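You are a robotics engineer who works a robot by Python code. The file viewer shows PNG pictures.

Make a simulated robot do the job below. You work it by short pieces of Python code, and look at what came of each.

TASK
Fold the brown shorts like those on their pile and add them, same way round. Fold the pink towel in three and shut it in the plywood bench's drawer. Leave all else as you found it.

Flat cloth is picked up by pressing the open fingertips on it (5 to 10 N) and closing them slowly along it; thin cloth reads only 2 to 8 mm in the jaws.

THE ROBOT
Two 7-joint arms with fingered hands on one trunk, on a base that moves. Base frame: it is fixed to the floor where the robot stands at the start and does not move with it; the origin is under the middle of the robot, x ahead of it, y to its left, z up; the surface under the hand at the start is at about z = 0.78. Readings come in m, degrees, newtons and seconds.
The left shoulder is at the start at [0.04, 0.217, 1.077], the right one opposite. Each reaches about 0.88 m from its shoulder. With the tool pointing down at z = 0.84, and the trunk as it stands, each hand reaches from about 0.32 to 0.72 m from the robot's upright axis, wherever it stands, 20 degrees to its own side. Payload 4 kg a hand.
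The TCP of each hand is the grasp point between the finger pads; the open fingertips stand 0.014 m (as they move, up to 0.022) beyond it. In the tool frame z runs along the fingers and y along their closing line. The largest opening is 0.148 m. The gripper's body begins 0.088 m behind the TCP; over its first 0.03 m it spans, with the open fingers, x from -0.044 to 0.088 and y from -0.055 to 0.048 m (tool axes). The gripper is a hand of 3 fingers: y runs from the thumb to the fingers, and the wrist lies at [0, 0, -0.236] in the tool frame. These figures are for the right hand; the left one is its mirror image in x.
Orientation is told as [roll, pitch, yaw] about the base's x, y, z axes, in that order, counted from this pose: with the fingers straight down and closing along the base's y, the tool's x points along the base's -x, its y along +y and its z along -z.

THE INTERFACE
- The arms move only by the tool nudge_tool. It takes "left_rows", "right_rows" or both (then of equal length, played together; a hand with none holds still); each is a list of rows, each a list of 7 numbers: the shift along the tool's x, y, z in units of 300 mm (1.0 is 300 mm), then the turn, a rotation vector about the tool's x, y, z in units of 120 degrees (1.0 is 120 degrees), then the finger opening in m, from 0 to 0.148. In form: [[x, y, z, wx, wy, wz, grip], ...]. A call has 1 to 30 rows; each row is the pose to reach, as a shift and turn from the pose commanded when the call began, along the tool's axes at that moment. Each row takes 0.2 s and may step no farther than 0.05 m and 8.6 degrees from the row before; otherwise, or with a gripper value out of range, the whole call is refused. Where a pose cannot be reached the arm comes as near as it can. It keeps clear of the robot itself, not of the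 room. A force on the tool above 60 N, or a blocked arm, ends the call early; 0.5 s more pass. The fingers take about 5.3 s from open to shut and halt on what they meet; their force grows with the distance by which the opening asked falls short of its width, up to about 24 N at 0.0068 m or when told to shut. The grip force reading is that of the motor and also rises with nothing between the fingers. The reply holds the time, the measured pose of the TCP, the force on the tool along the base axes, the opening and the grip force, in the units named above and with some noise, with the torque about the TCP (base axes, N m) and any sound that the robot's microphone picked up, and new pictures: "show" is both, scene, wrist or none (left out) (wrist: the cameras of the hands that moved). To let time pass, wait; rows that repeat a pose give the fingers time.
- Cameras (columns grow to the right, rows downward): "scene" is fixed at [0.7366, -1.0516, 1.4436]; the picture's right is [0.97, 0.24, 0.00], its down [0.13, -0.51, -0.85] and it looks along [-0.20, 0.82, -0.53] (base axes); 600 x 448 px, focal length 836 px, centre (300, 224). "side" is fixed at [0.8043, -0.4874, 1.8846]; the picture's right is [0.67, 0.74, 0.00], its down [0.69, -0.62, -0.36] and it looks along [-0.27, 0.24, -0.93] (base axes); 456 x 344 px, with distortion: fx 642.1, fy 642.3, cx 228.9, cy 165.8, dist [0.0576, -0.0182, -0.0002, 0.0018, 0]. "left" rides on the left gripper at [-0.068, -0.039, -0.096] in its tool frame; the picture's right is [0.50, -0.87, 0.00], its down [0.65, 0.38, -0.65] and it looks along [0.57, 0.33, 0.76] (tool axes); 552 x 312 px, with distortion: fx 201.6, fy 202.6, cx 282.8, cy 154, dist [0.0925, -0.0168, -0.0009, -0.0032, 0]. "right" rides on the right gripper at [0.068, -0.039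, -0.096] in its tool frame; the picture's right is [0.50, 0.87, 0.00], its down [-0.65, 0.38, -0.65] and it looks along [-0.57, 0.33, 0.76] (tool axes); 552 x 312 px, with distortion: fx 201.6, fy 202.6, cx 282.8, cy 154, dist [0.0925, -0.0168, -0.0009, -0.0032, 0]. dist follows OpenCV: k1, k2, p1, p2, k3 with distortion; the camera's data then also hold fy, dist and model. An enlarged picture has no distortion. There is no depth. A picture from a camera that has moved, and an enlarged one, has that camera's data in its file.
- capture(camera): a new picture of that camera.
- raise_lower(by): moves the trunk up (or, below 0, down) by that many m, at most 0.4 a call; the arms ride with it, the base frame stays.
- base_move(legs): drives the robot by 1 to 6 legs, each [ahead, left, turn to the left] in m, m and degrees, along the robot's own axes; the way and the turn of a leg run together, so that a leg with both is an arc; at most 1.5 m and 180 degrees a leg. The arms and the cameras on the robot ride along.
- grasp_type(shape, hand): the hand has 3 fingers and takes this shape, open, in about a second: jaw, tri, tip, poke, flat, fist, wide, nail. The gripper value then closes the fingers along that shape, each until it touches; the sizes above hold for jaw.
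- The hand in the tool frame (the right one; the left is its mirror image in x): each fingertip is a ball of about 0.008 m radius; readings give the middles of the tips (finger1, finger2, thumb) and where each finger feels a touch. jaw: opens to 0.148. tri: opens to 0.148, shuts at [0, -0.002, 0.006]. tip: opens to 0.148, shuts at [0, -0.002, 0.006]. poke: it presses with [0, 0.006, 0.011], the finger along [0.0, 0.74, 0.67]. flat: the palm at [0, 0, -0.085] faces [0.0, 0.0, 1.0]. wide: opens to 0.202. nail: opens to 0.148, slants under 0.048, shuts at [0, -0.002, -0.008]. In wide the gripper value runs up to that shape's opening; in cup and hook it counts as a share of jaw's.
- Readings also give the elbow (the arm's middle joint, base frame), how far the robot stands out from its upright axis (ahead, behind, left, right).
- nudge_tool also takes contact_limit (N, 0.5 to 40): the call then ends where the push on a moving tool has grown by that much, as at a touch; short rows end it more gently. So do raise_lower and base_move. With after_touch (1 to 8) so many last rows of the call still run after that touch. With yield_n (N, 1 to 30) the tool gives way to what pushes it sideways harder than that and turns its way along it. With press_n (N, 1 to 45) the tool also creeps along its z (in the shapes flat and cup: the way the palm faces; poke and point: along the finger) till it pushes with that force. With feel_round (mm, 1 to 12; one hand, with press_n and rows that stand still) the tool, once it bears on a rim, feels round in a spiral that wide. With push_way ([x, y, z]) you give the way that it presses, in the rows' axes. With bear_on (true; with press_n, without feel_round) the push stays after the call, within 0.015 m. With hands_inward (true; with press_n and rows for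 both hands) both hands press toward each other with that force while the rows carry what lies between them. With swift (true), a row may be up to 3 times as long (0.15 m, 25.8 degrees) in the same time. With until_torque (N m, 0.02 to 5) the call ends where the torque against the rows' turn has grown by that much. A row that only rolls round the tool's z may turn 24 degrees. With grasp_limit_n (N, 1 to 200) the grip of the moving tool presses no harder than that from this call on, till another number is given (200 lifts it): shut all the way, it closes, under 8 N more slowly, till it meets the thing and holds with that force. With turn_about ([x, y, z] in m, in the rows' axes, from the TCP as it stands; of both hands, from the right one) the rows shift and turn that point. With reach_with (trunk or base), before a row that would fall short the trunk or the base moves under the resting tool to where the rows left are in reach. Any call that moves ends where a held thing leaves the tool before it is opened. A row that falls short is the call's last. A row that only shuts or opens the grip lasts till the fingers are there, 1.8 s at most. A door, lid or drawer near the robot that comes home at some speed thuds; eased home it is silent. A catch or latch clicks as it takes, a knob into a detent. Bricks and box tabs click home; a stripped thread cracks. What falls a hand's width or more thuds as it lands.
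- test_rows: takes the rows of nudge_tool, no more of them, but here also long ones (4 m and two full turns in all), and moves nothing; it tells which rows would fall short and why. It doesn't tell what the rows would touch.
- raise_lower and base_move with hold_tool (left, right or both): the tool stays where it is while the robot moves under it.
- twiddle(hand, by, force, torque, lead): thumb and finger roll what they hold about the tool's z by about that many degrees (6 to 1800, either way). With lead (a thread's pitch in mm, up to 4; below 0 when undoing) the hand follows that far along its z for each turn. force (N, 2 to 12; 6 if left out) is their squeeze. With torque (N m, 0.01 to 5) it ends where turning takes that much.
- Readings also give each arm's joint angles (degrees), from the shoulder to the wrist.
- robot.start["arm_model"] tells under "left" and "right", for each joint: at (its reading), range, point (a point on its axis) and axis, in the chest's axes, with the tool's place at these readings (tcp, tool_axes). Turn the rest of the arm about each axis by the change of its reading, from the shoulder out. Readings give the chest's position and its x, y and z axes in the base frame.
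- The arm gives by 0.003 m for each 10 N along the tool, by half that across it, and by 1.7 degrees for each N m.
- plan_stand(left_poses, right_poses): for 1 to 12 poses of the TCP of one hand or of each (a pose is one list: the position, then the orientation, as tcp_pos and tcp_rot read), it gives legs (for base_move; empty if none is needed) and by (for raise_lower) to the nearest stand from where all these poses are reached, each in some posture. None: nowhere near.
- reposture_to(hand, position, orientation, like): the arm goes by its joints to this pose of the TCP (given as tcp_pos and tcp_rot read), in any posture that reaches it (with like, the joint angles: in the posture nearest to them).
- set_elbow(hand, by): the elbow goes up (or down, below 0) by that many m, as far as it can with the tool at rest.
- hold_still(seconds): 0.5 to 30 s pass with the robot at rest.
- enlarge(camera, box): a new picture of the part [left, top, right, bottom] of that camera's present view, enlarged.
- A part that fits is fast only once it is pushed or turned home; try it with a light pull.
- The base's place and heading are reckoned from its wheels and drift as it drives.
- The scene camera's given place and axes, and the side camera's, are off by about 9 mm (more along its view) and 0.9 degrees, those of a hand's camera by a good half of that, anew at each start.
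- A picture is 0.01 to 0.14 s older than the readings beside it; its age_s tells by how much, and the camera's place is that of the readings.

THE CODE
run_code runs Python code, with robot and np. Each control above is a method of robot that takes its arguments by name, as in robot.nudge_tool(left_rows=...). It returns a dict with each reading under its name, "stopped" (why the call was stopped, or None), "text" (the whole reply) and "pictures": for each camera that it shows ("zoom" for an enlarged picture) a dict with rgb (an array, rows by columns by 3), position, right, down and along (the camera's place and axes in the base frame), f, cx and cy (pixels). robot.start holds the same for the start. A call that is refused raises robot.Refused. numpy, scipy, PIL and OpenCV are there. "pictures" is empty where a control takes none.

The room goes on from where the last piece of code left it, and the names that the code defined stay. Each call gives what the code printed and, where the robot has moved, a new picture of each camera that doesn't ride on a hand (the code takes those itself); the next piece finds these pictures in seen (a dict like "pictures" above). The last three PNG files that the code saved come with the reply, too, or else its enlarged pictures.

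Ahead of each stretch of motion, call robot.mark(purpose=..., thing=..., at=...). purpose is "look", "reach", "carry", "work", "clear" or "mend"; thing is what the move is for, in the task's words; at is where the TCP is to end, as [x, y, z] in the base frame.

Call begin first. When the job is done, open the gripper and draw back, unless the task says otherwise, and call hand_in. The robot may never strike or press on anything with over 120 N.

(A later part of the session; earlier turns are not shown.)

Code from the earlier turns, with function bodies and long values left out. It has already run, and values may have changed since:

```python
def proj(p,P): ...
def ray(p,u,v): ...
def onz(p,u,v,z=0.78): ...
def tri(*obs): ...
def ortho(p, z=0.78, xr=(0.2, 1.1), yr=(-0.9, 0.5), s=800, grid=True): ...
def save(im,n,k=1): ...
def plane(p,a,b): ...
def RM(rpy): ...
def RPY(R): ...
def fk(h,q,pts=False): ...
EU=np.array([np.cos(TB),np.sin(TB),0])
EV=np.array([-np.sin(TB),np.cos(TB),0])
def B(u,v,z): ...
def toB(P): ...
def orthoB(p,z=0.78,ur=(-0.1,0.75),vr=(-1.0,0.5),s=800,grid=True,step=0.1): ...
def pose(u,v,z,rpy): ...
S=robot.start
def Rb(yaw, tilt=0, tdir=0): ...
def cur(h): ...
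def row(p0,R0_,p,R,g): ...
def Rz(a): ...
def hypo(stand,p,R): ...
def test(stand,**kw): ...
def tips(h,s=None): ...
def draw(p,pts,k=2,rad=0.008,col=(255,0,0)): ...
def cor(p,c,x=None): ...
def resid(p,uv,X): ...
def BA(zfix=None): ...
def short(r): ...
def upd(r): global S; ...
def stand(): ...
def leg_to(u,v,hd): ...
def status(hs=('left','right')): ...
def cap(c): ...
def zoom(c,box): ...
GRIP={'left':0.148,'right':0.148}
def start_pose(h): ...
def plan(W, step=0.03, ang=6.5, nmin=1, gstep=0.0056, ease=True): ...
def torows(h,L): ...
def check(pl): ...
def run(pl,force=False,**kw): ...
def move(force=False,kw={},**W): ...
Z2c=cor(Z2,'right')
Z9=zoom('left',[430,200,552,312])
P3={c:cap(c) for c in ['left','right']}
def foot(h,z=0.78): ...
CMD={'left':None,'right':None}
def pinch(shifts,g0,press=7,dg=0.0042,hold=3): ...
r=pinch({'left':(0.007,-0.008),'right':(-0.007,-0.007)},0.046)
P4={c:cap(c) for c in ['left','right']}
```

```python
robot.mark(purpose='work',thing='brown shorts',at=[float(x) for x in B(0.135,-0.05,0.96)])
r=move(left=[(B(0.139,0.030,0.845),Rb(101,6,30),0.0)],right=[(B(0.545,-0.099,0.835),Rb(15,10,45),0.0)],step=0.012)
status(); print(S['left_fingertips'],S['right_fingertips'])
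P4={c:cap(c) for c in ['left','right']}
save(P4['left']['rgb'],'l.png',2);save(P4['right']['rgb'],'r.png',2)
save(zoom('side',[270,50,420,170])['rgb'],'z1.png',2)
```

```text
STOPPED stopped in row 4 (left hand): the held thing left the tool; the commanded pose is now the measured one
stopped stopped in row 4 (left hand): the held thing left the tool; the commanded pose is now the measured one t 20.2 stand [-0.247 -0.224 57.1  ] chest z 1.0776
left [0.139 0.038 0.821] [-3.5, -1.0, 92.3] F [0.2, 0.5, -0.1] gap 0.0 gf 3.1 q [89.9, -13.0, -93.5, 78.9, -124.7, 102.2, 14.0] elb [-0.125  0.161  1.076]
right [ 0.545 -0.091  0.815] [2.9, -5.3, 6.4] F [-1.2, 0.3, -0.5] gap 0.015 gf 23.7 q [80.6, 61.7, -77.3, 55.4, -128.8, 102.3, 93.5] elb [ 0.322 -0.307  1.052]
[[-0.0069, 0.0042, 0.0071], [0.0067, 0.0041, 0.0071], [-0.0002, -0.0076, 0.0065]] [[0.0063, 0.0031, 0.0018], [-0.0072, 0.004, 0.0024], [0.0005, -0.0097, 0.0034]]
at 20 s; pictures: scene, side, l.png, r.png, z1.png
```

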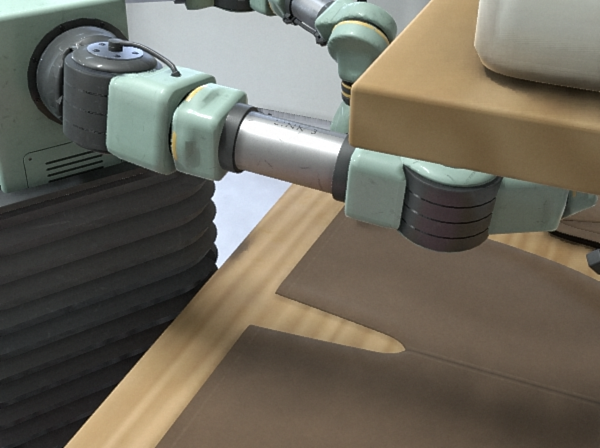

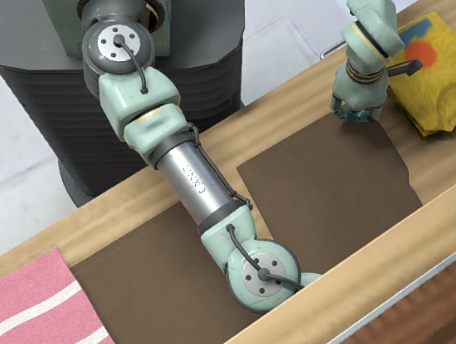

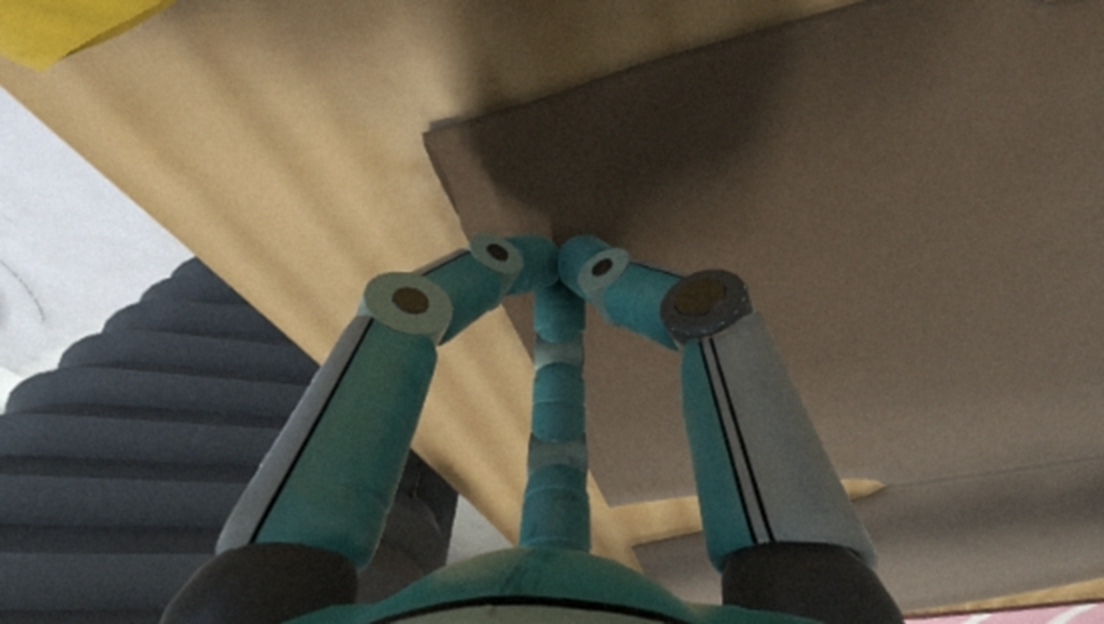

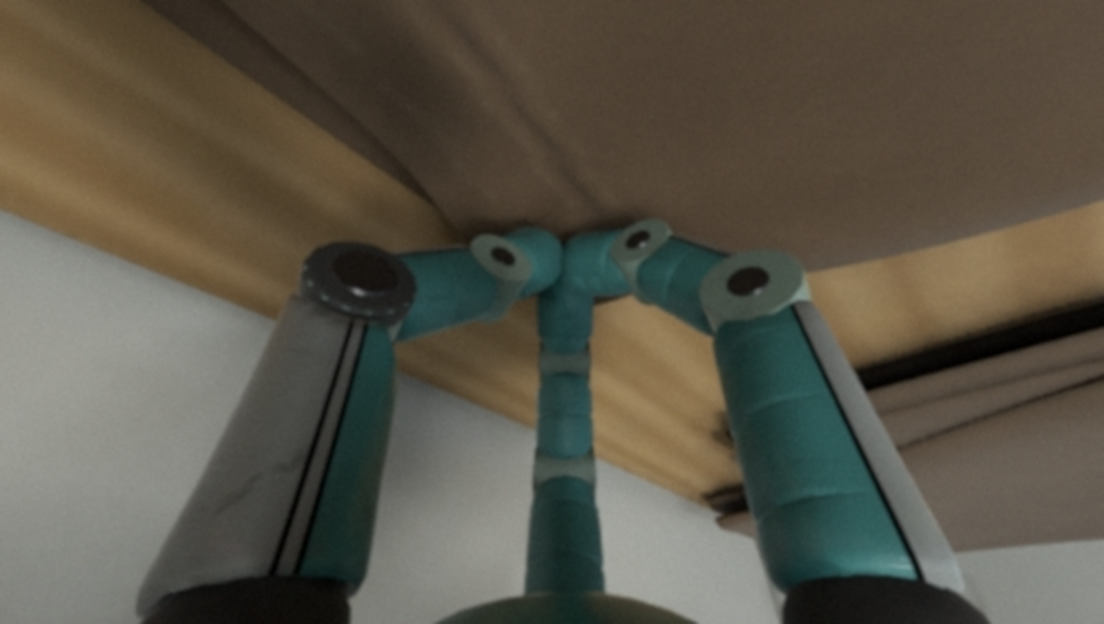

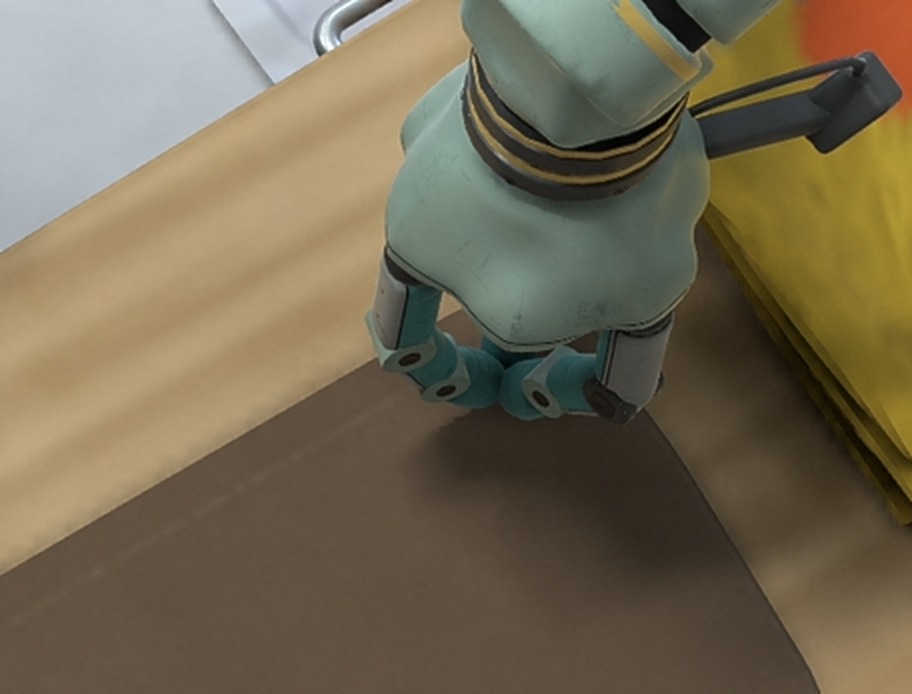

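```python
print(toB(onz(P4['left'],424/2,132/2,0.781)), proj(P4['left'],B(0.106,0.088,0.781))*2)
print(r['text'])
save(zoom('left',[190,40,370,170])['rgb'],'z1.png',2)
save(zoom('right',[190,60,370,190])['rgb'],'z2.png',2)
save(orthoB(cap('side'),ur=(-0.05,0.4),vr=(-0.6,0.25),s=1300,step=0.05),'z3.png')
```

```text
[0.111 0.086 0.781] [406.186 131.185]
t: 20.2
left_tcp_pos: [0.5769, 0.0164, 0.8214]
left_tcp_rot: [-3.5, -1.0, 92.3]
left_contact_force: [0.2, 0.5, -0.1]
left_moment: [-0.1, 0.04, -0.01]
left_finger_gap: 0.0
left_grip_force: 3.1
left_shape: jaw
left_fingertips: [[-0.0069, 0.0042, 0.0071], [0.0067, 0.0041, 0.0071], [-0.0002, -0.0076, 0.0065]]
left_joint angles: [89.9, -13.0, -93.5, 78.9, -124.7, 102.2, 14.0]
left_elbow: [0.335, 0.178, 1.076]
right_tcp_pos: [0.9592, -0.1727, 0.8153]
right_tcp_rot: [2.9, -5.3, 6.4]
right_contact_force: [-1.2, 0.3, -0.5]
right_moment: [0.0, -0.17, -0.02]
right_finger_gap: 0.015
right_grip_force: 23.7
right_shape: jaw
right_fingertips: [[0.0063, 0.0031, 0.0018], [-0.0072, 0.004, 0.0024], [0.0005, -0.0097, 0.0034]]
right_joint angles: [80.6, 61.7, -77.3, 55.4, -128.8, 102.3, 93.5]
right_elbow: [0.706, -0.352, 1.052]
left joints allow a turn about the tool's z of: [190.0, -180.0]
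right joints allow a turn about the tool's z of: [80.0, -270.0]
trunk travel left (down, up): [-0.248, 0.258]
robot x, y, heading: [0.1562, -0.1842, 48.4]
stands out: [0.59, 0.28, 0.28, 0.65]
chest position: [0.1619, -0.1815, 1.0776]
chest axes: [[0.6611, 0.7503, -0.0047], [-0.7503, 0.6611, 0.0029], [0.0053, 0.0016, 1.0]]
stopped in row 4 (left hand): the held thing left the tool; the commanded pose is now the measured one
at 20 s; pictures: z1.png, z2.png, z3.png
```

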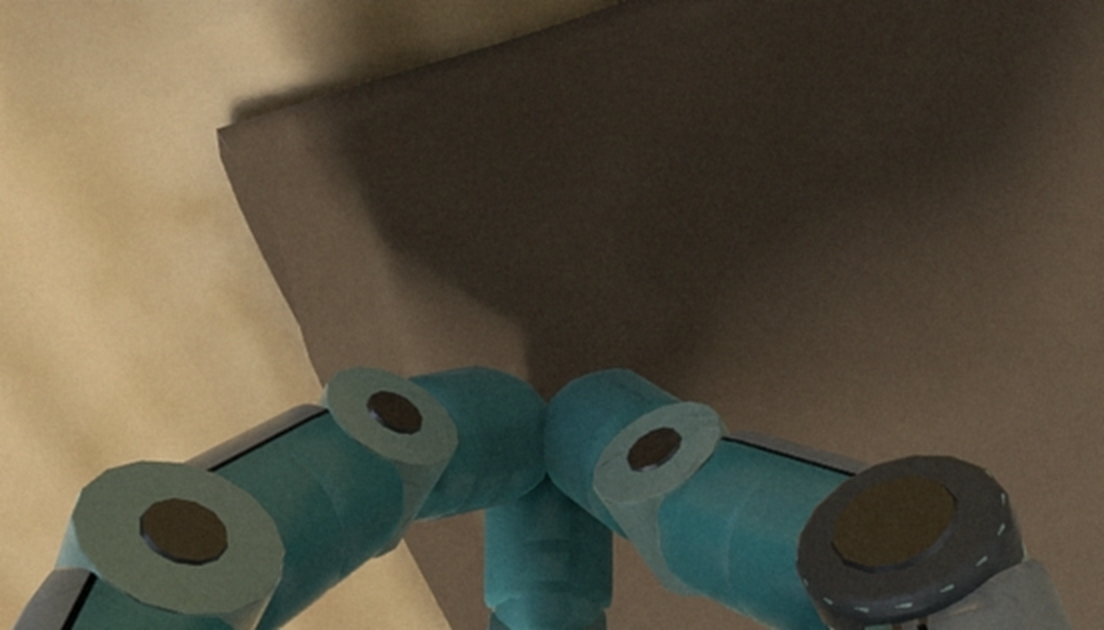

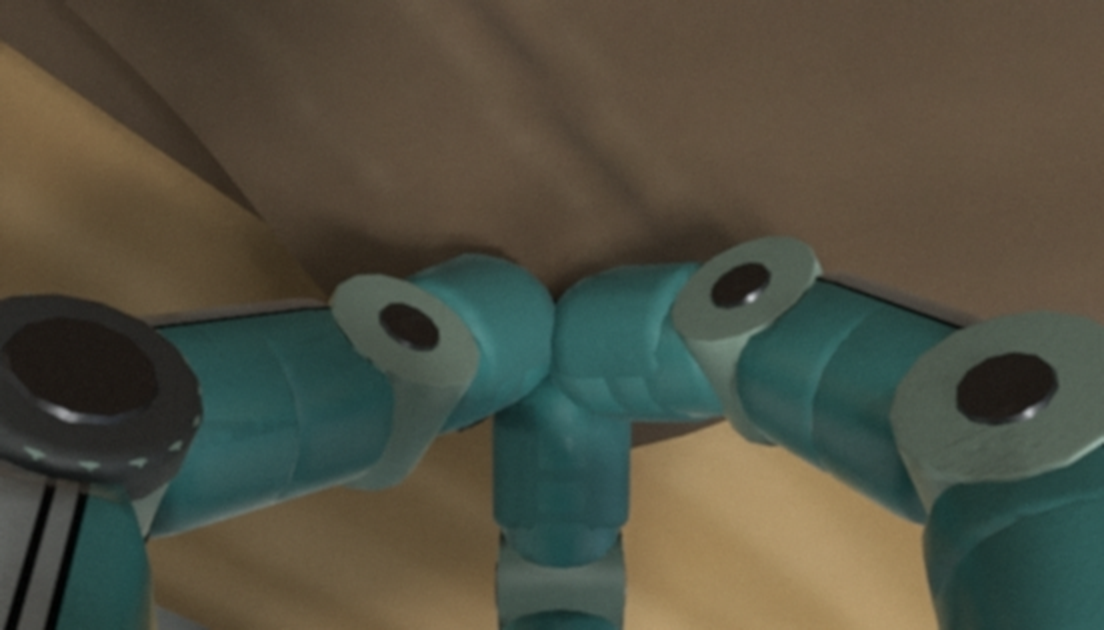

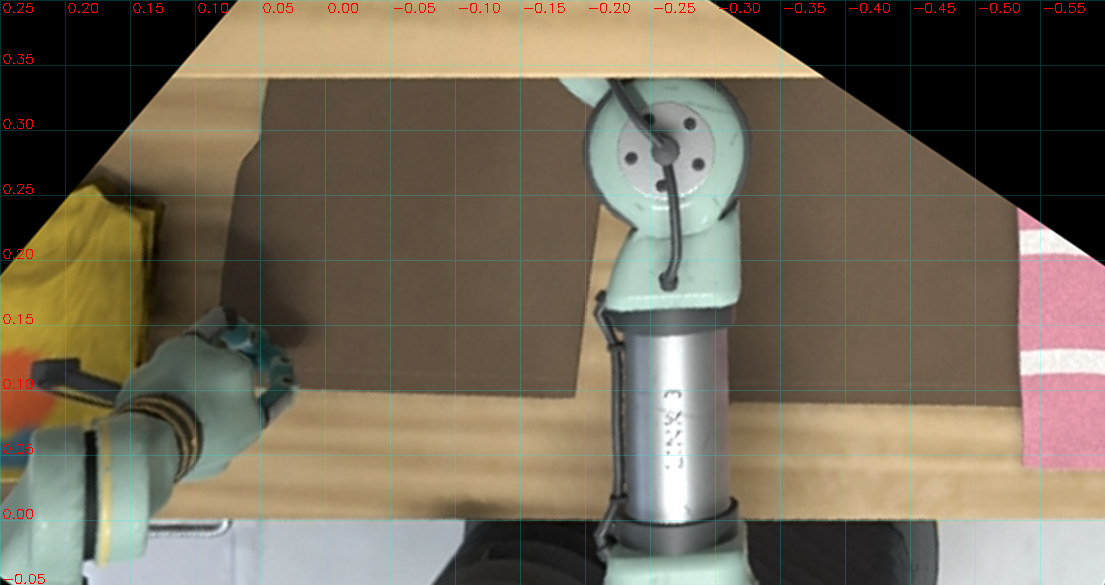

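```python
robot.mark(purpose='mend',thing='brown shorts',at=[float(x) for x in B(0.15,0.041,0.796)])
GRIP['left']=0.0
r=move(left=[(B(0.150,0.041,0.812),Rb(101),0.07),(B(0.150,0.041,0.800),Rb(101),0.08)],step=0.012)
def press(gs,n=5,f=8):
    r=upd(robot.nudge_tool(**{h+'_rows':[[0,0,0,0,0,0,g]]*n for h,g in gs.items()},press_n=f))
    for h in gs: CMD[h]=None
    return r
press({'left':0.08},f=9); status(['left']); print(S['left_fingertips'],S['left_moment'])
save(cap('left')['rgb'],'l0.png',2)
r=pinch({'left':(0.012,-0.014)},0.08,press=9)
status(); print(S['left_fingertips'],S['right_fingertips'])
save(cap('left')['rgb'],'l.png',2)
save(zoom('side',[270,50,420,170])['rgb'],'z1.png',2)
```

```text
stopped None t 25.8 stand [-0.247 -0.224 57.1  ] chest z 1.0776
left [0.15  0.041 0.796] [0.0, 0.0, 92.3] F [-0.1, 0.0, 10.7] gap 0.0792 gf 0.0 q [87.6, -16.4, -95.7, 69.1, -122.1, 101.8, 7.7] elb [-0.112  0.144  1.061]
[[-0.041, 0.0245, 0.0052], [0.0409, 0.0241, 0.0063], [0.0006, -0.0483, 0.0059]] [0.0, 0.1, -0.01]
stopped None t 33.8 stand [-0.247 -0.224 57.1  ] chest z 1.0776
left [0.162 0.028 0.792] [-0.1, -0.1, 92.4] F [-1.4, 2.2, 9.0] gap 0.0186 gf 24.2 q [87.2, -19.4, -96.1, 65.5, -122.0, 101.3, 7.6] elb [-0.101  0.127  1.059]
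right [ 0.545 -0.092  0.816] [2.9, -5.3, 6.3] F [-0.5, -0.4, 0.5] gap 0.015 gf 23.9 q [80.6, 61.6, -77.3, 55.3, -128.8, 102.3, 93.4] elb [ 0.322 -0.306  1.052]
[[-0.0092, 0.0052, 0.0023], [0.0078, 0.0039, 0.0022], [0.0, -0.0094, 0.002]] [[0.0063, 0.0031, 0.0018], [-0.0072, 0.004, 0.0024], [0.0005, -0.0097, 0.0034]]
at 34 s; pictures: scene, side, l0.png, l.png, z1.png
```

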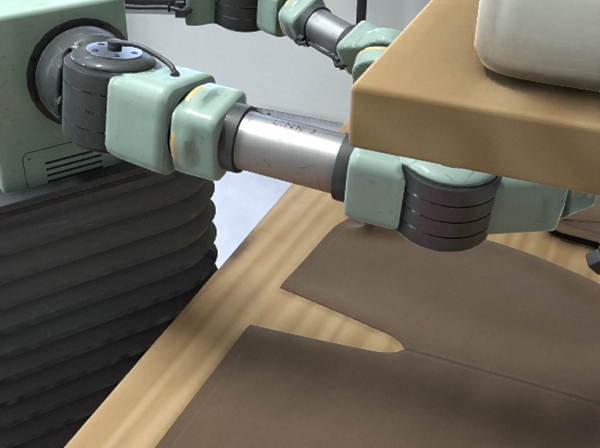

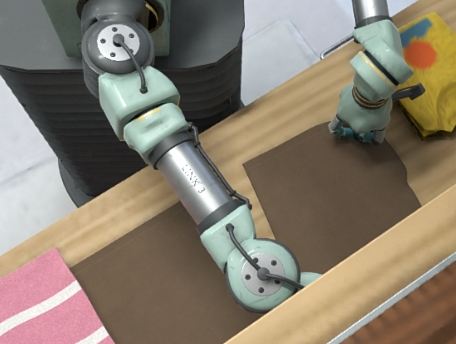

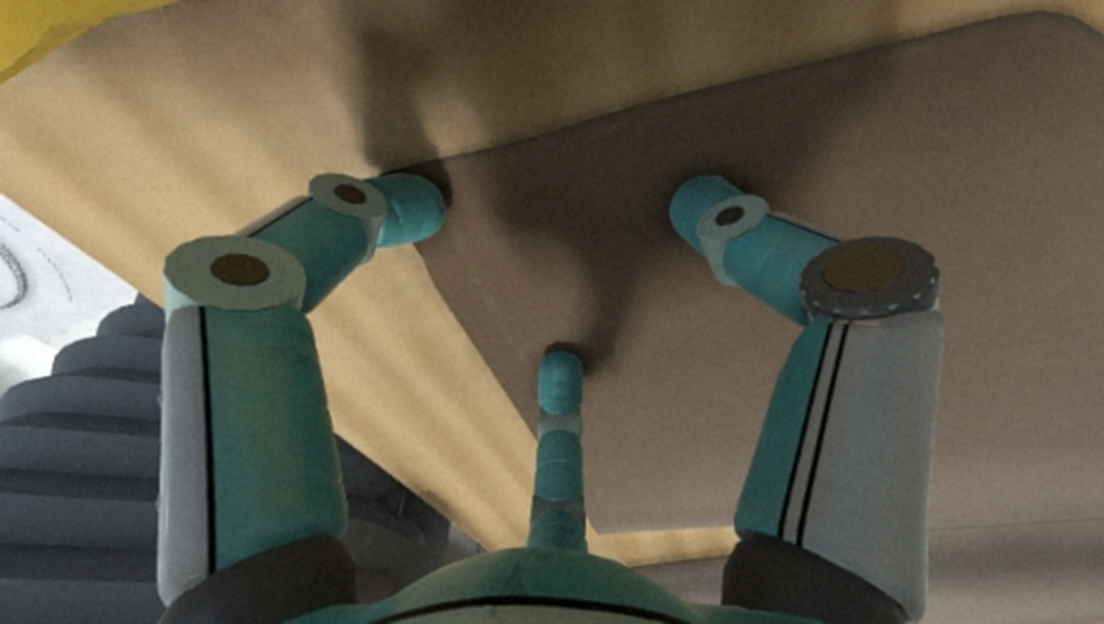

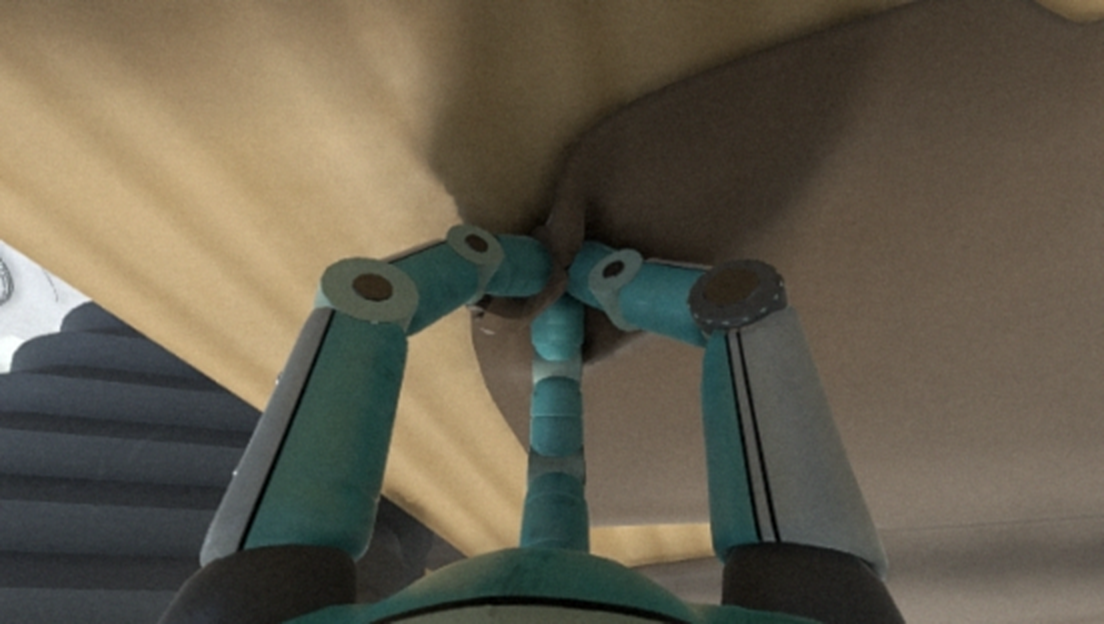

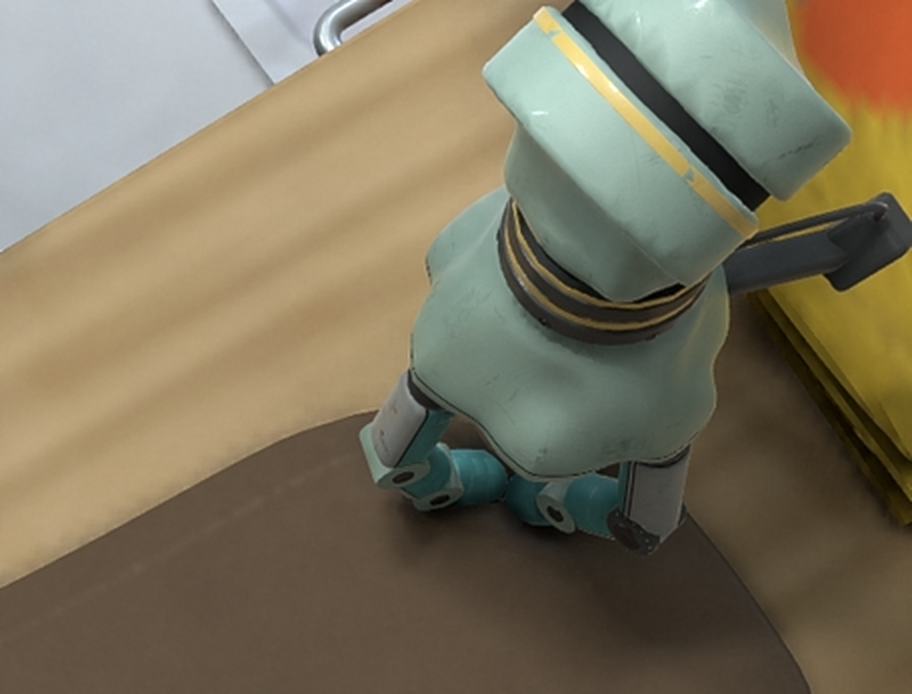

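```python
print(short(test(None,left=[(B(0.165,0.01,0.85),Rb(101,15,25)),(B(0.168,-0.04,0.945),Rb(101,38,25))],right=[(B(0.54,-0.12,0.85),Rb(15,30,45)),(B(0.53,-0.175,0.90),Rb(15,60,45))])))
for vb in [-0.66,-0.68,-0.70,-0.72]:
    st=(-0.247,vb,57.1,0)
    Lp=[(B(0.168,-0.04,0.945),Rb(101,38,25)),(B(0.16,-0.23,1.02),Rb(101,35,40)),(B(0.155,-0.38,0.92),Rb(101,28,40)),(B(0.148,-0.475,0.805),Rb(101,22,45))]
    Rp=[(B(0.53,-0.175,0.90),Rb(15,60,45)),(B(0.535,-0.24,0.925),Rb(15,52,55)),(B(0.535,-0.33,0.87),Rb(15,42,65)),(B(0.535,-0.39,0.805),Rb(15,30,70))]
    print(vb,short(test(st,left=Lp,right=Rp)))
```

```text
every row is in reach
-0.66 every row is in reach
-0.68 every row is in reach
-0.7 every row is in reach
-0.72 every row is in reach
at 34 s; pictures: scene, side
```

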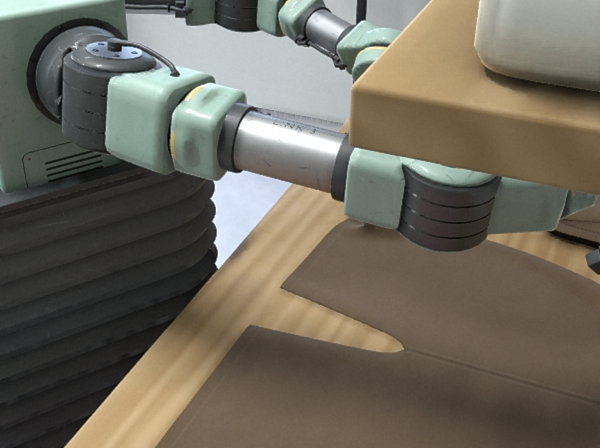

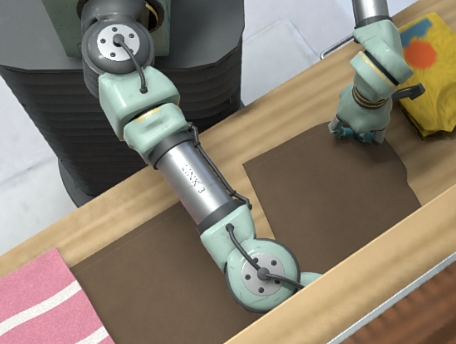

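```python
robot.mark(purpose='work',thing='brown shorts',at=[float(x) for x in B(0.168,-0.04,0.945)])
r=move(left=[(B(0.165,0.012,0.85),Rb(101,15,25),0),(B(0.168,-0.04,0.94),Rb(101,36,25),0)],right=[(B(0.54,-0.118,0.85),Rb(15,28,45),0),(B(0.53,-0.175,0.895),Rb(15,58,45),0)],step=0.015,ang=4)
status(); print(S['left_fingertips'],S['right_fingertips'])
save(cap('left')['rgb'],'l.png',2);save(cap('right')['rgb'],'r.png',2)
```

```text
stopped None t 37.6 stand [-0.247 -0.224 57.1  ] chest z 1.0776
left [ 0.168 -0.041  0.936] [-35.1, -8.1, 94.9] F [-0.5, -0.1, 1.9] gap 0.0181 gf 23.8 q [102.6, -17.1, -89.6, 103.9, -146.7, 101.1, 47.0] elb [-0.113  0.133  1.153]
right [ 0.53  -0.175  0.895] [38.7, -47.2, -11.2] F [0.2, 2.0, 0.6] gap 0.015 gf 23.5 q [64.1, 102.9, -81.0, 108.4, -141.4, 25.5, 166.3] elb [ 0.237 -0.54   1.106]
[[-0.0103, 0.0033, 0.0023], [0.0067, 0.0031, 0.0017], [0.0, -0.0094, 0.002]] [[0.0063, 0.0031, 0.0018], [-0.0056, 0.004, 0.0012], [0.0006, -0.0096, 0.0028]]
at 38 s; pictures: scene, side, l.png, r.png
```

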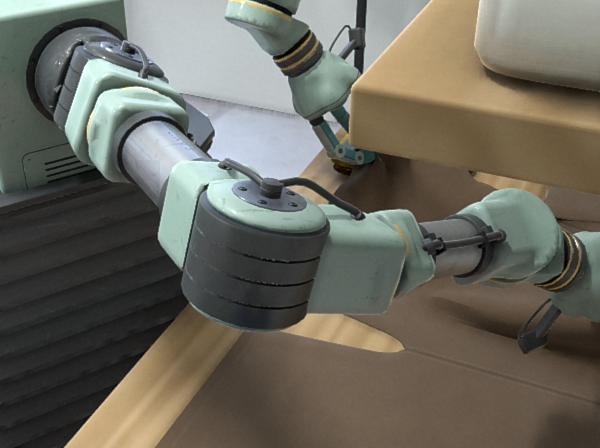

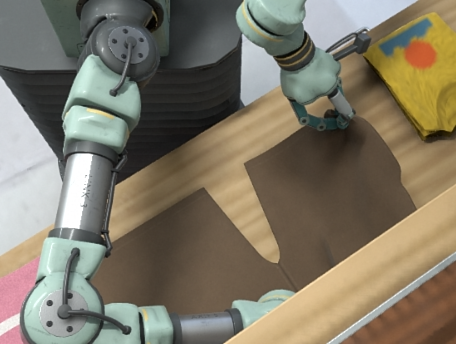

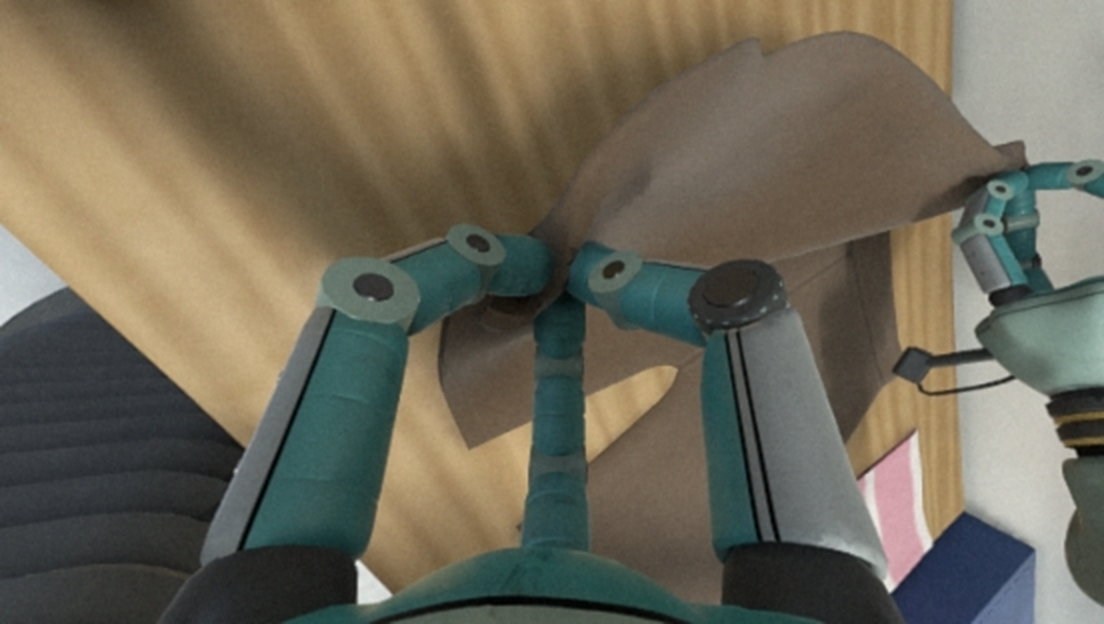

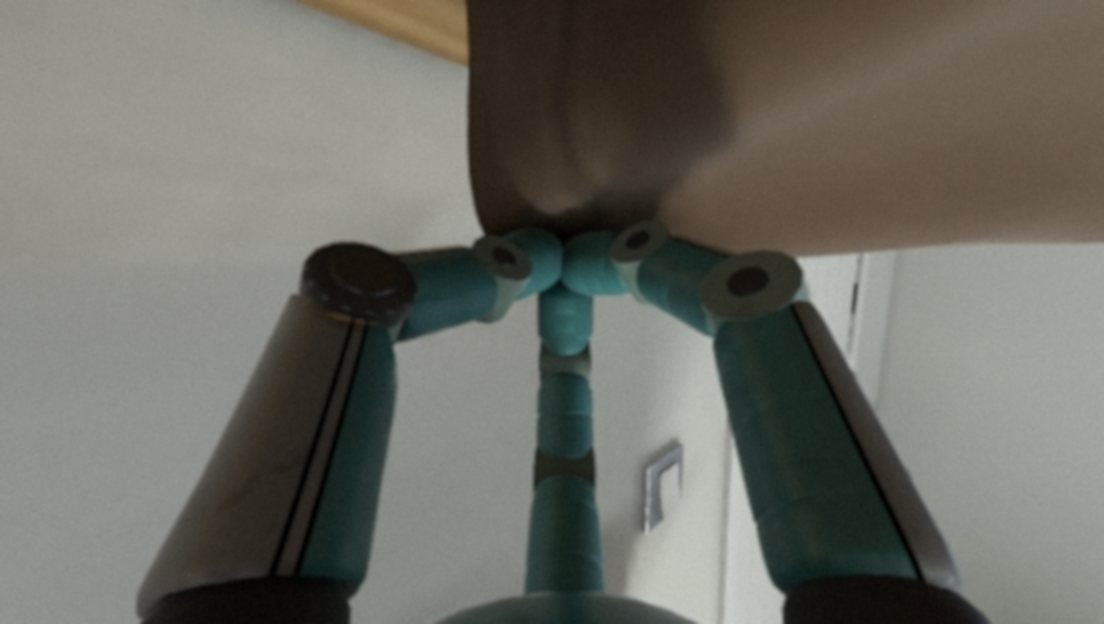

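```python
L=leg_to(-0.25,-0.68,57.1); print(L)
robot.mark(purpose='work',thing='brown shorts',at=[float(x) for x in B(0.148,-0.475,0.805)])
r=upd(robot.base_move(legs=[L],hold_tool='both')); CMD={'left':None,'right':None}
status(); print(S['left_fingertips'],S['right_fingertips'])
P5={c:cap(c) for c in ['left','right']}
save(P5['left']['rgb'],'l.png',2);save(P5['right']['rgb'],'r.png',2)
```

```text
[-0.3845520102264465, -0.24489676100280203, 7.105427357601002e-15]
stopped None t 47.2 stand [-0.244 -0.68  57.   ] chest z 1.0771
left [ 0.174 -0.044  0.936] [-34.9, -8.0, 94.6] F [-0.1, -0.2, 1.9] gap 0.0181 gf 23.6 q [93.1, 4.8, -83.7, 43.3, -116.6, 71.6, -26.9] elb [-0.208 -0.222  1.101]
right [ 0.535 -0.178  0.894] [38.7, -47.2, -11.3] F [-0.1, 1.4, 0.6] gap 0.015 gf 24.0 q [80.8, 30.1, -77.5, 44.2, -148.3, 46.1, 150.5] elb [ 0.268 -0.575  1.032]
[[-0.0103, 0.0033, 0.0023], [0.0067, 0.0031, 0.0017], [0.0, -0.0094, 0.002]] [[0.006, 0.0038, 0.0016], [-0.0056, 0.004, 0.0012], [0.0006, -0.0096, 0.0028]]
at 48 s; pictures: scene, side, l.png, r.png
```

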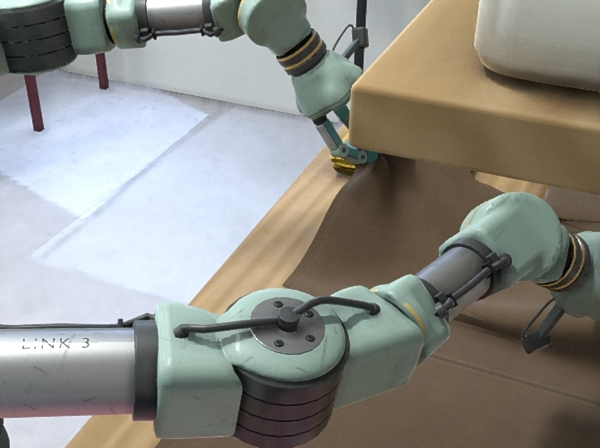

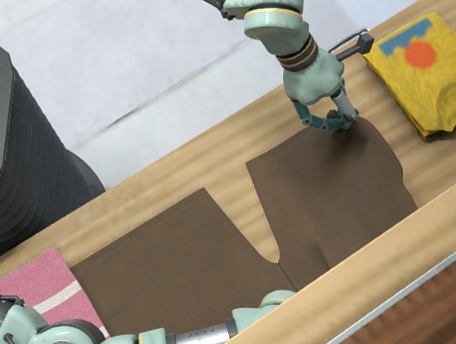

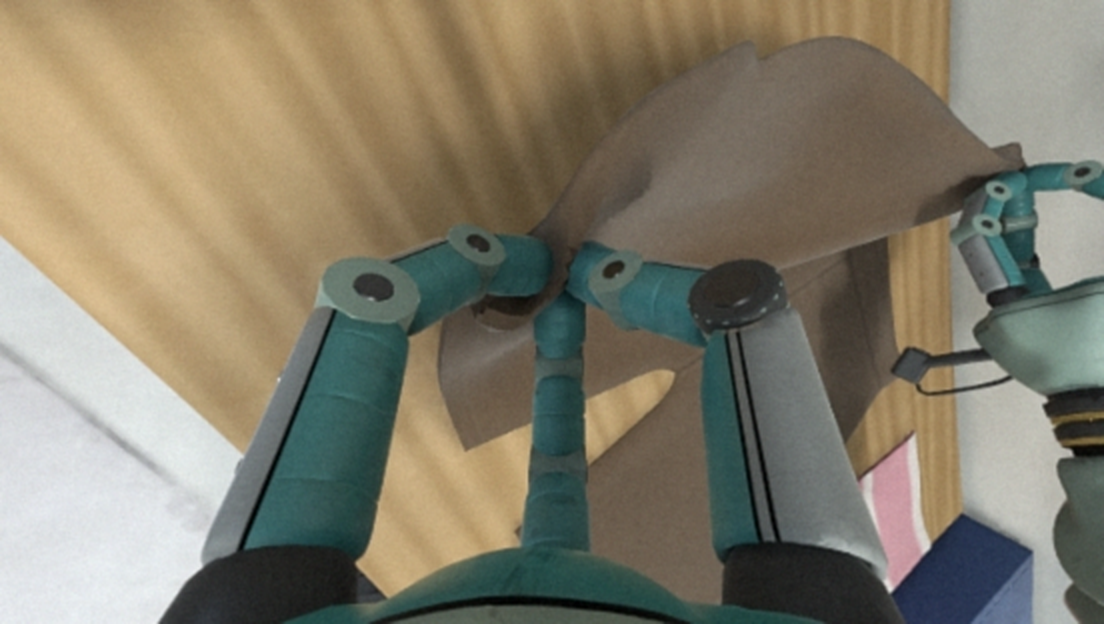

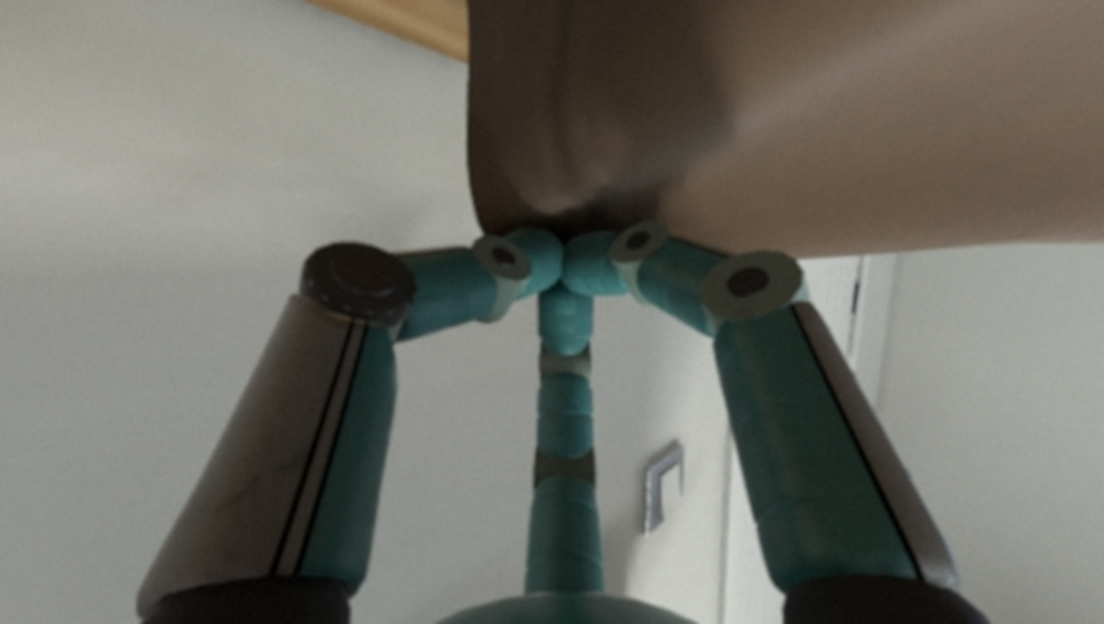

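```python
r=move(left=[(B(0.168,-0.13,0.99),Rb(101,36,32),0),(B(0.16,-0.24,1.012),Rb(101,35,40),0),(B(0.155,-0.36,0.96),Rb(101,30,42),0),(B(0.15,-0.445,0.86),Rb(101,24,45),0)],
       right=[(B(0.535,-0.21,0.915),Rb(15,55,50),0),(B(0.536,-0.255,0.922),Rb(15,52,55),0),(B(0.537,-0.32,0.892),Rb(15,44,62),0),(B(0.537,-0.372,0.845),Rb(15,35,68),0)],step=0.022,ang=4)
status(); print(S['left_fingertips'],S['right_fingertips'])
P5={c:cap(c) for c in ['left','right','side']}
save(P5['left']['rgb'],'l.png',2);save(P5['right']['rgb'],'r.png',2)
save(orthoB(P5['side'],ur=(-0.05,0.4),vr=(-0.7,0.1),s=1300,step=0.05),'z3.png')
```

```text
stopped None t 54.1 stand [-0.244 -0.68  57.   ] chest z 1.0779
left [ 0.149 -0.446  0.86 ] [-20.4, -12.9, 94.6] F [0.0, 1.6, 0.8] gap 0.0181 gf 24.1 q [98.9, -16.0, -97.9, 95.5, -137.2, 99.6, 37.3] elb [-0.114 -0.315  1.128]
right [ 0.537 -0.372  0.846] [29.4, -20.2, 1.0] F [0.2, 1.4, 0.5] gap 0.015 gf 23.5 q [77.7, 55.6, -73.5, 60.4, -112.4, 66.7, 116.0] elb [ 0.32  -0.729  1.038]
[[-0.0103, 0.0033, 0.0023], [0.0067, 0.0031, 0.0017], [0.0, -0.0094, 0.002]] [[0.006, 0.0038, 0.0016], [-0.0056, 0.004, 0.0012], [0.0006, -0.0096, 0.0028]]
at 54 s; pictures: scene, side, l.png, r.png, z3.png
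```

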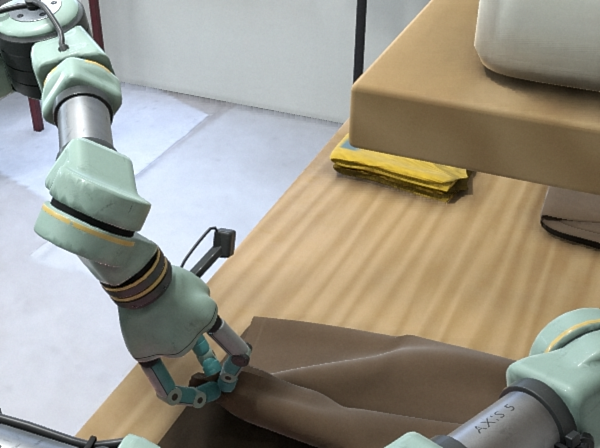

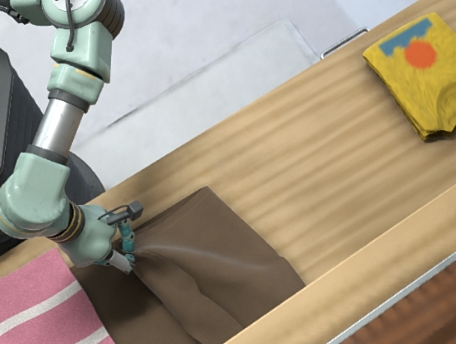

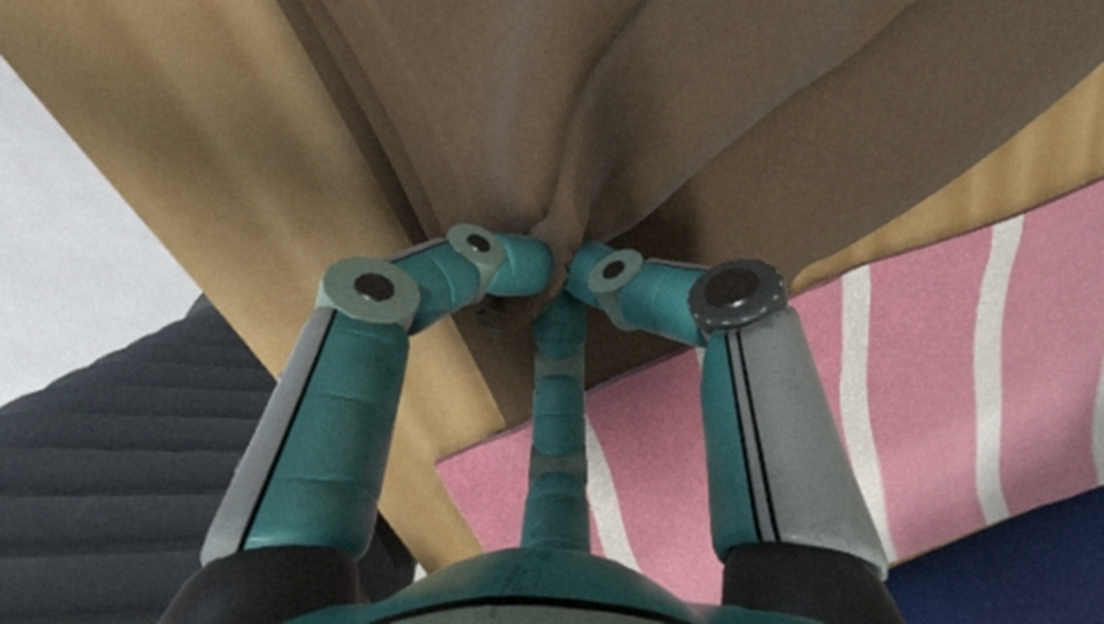

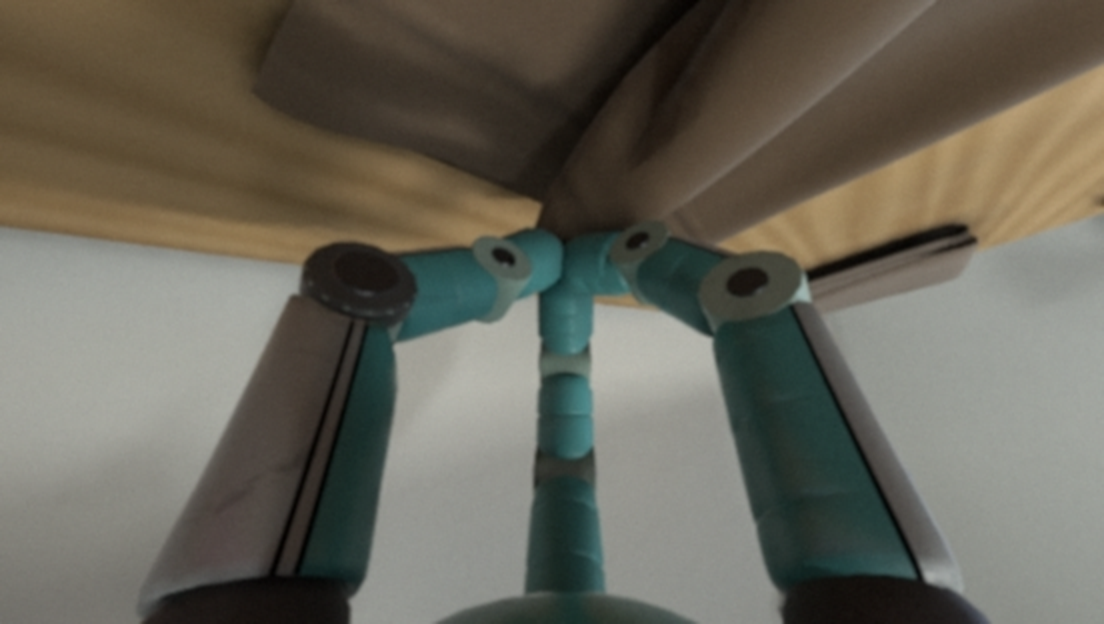

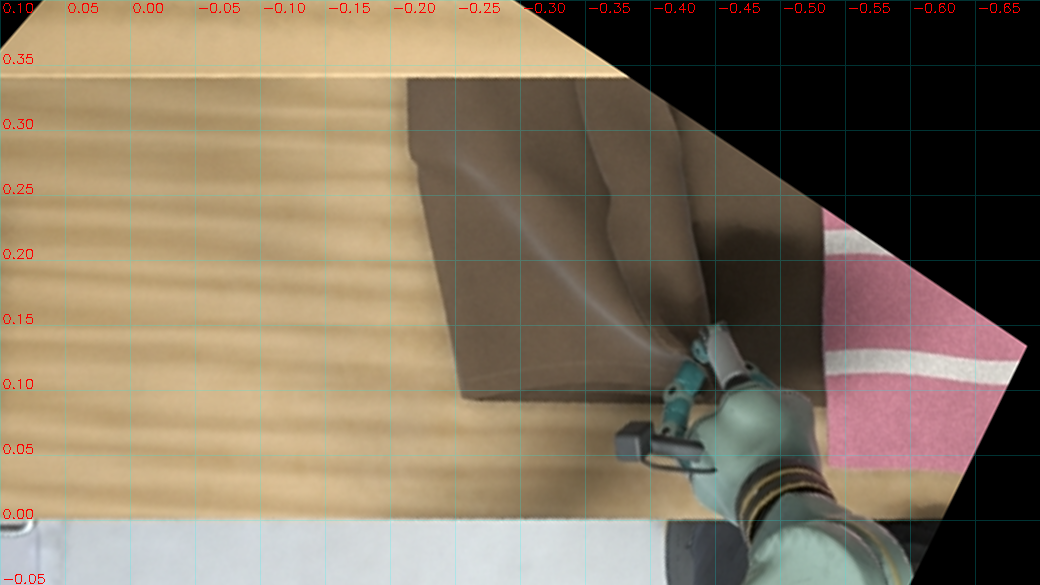

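```python
print('R waist corner',toB(onz(P5['right'],254/2,92/2,0.783)),'edge',toB(onz(P5['right'],400/2,147/2,0.781)),toB(onz(P5['right'],530/2,198/2,0.781)))
print('hem R at towel',toB(onz(P5['left'],507/2,428/2,0.781)),'towel corner',toB(onz(P5['left'],436/2,462/2,0.783)))
sc=cap('scene')
print('crotch top',toB(tri((sc,408,336),(P5['side'],285,259))[0]))
save(zoom('scene',[180,290,600,448])['rgb'],'z1.png',2)
save(orthoB(P5['left'],ur=(-0.05,0.65),vr=(-0.95,-0.2),s=1200,step=0.05),'z2.png')
save(orthoB(P5['right'],ur=(0.3,0.7),vr=(-0.6,-0.1),s=1500,step=0.05),'z3.png')
```

```text
R waist corner [ 0.577 -0.434  0.783] edge [ 0.577 -0.394  0.781] [ 0.576 -0.331  0.781]
hem R at towel [ 0.096 -0.536  0.781] towel corner [ 0.054 -0.535  0.783]
crotch top [ 0.283 -0.218  0.79 ]
at 54 s; pictures: z1.png, z2.png, z3.png
```

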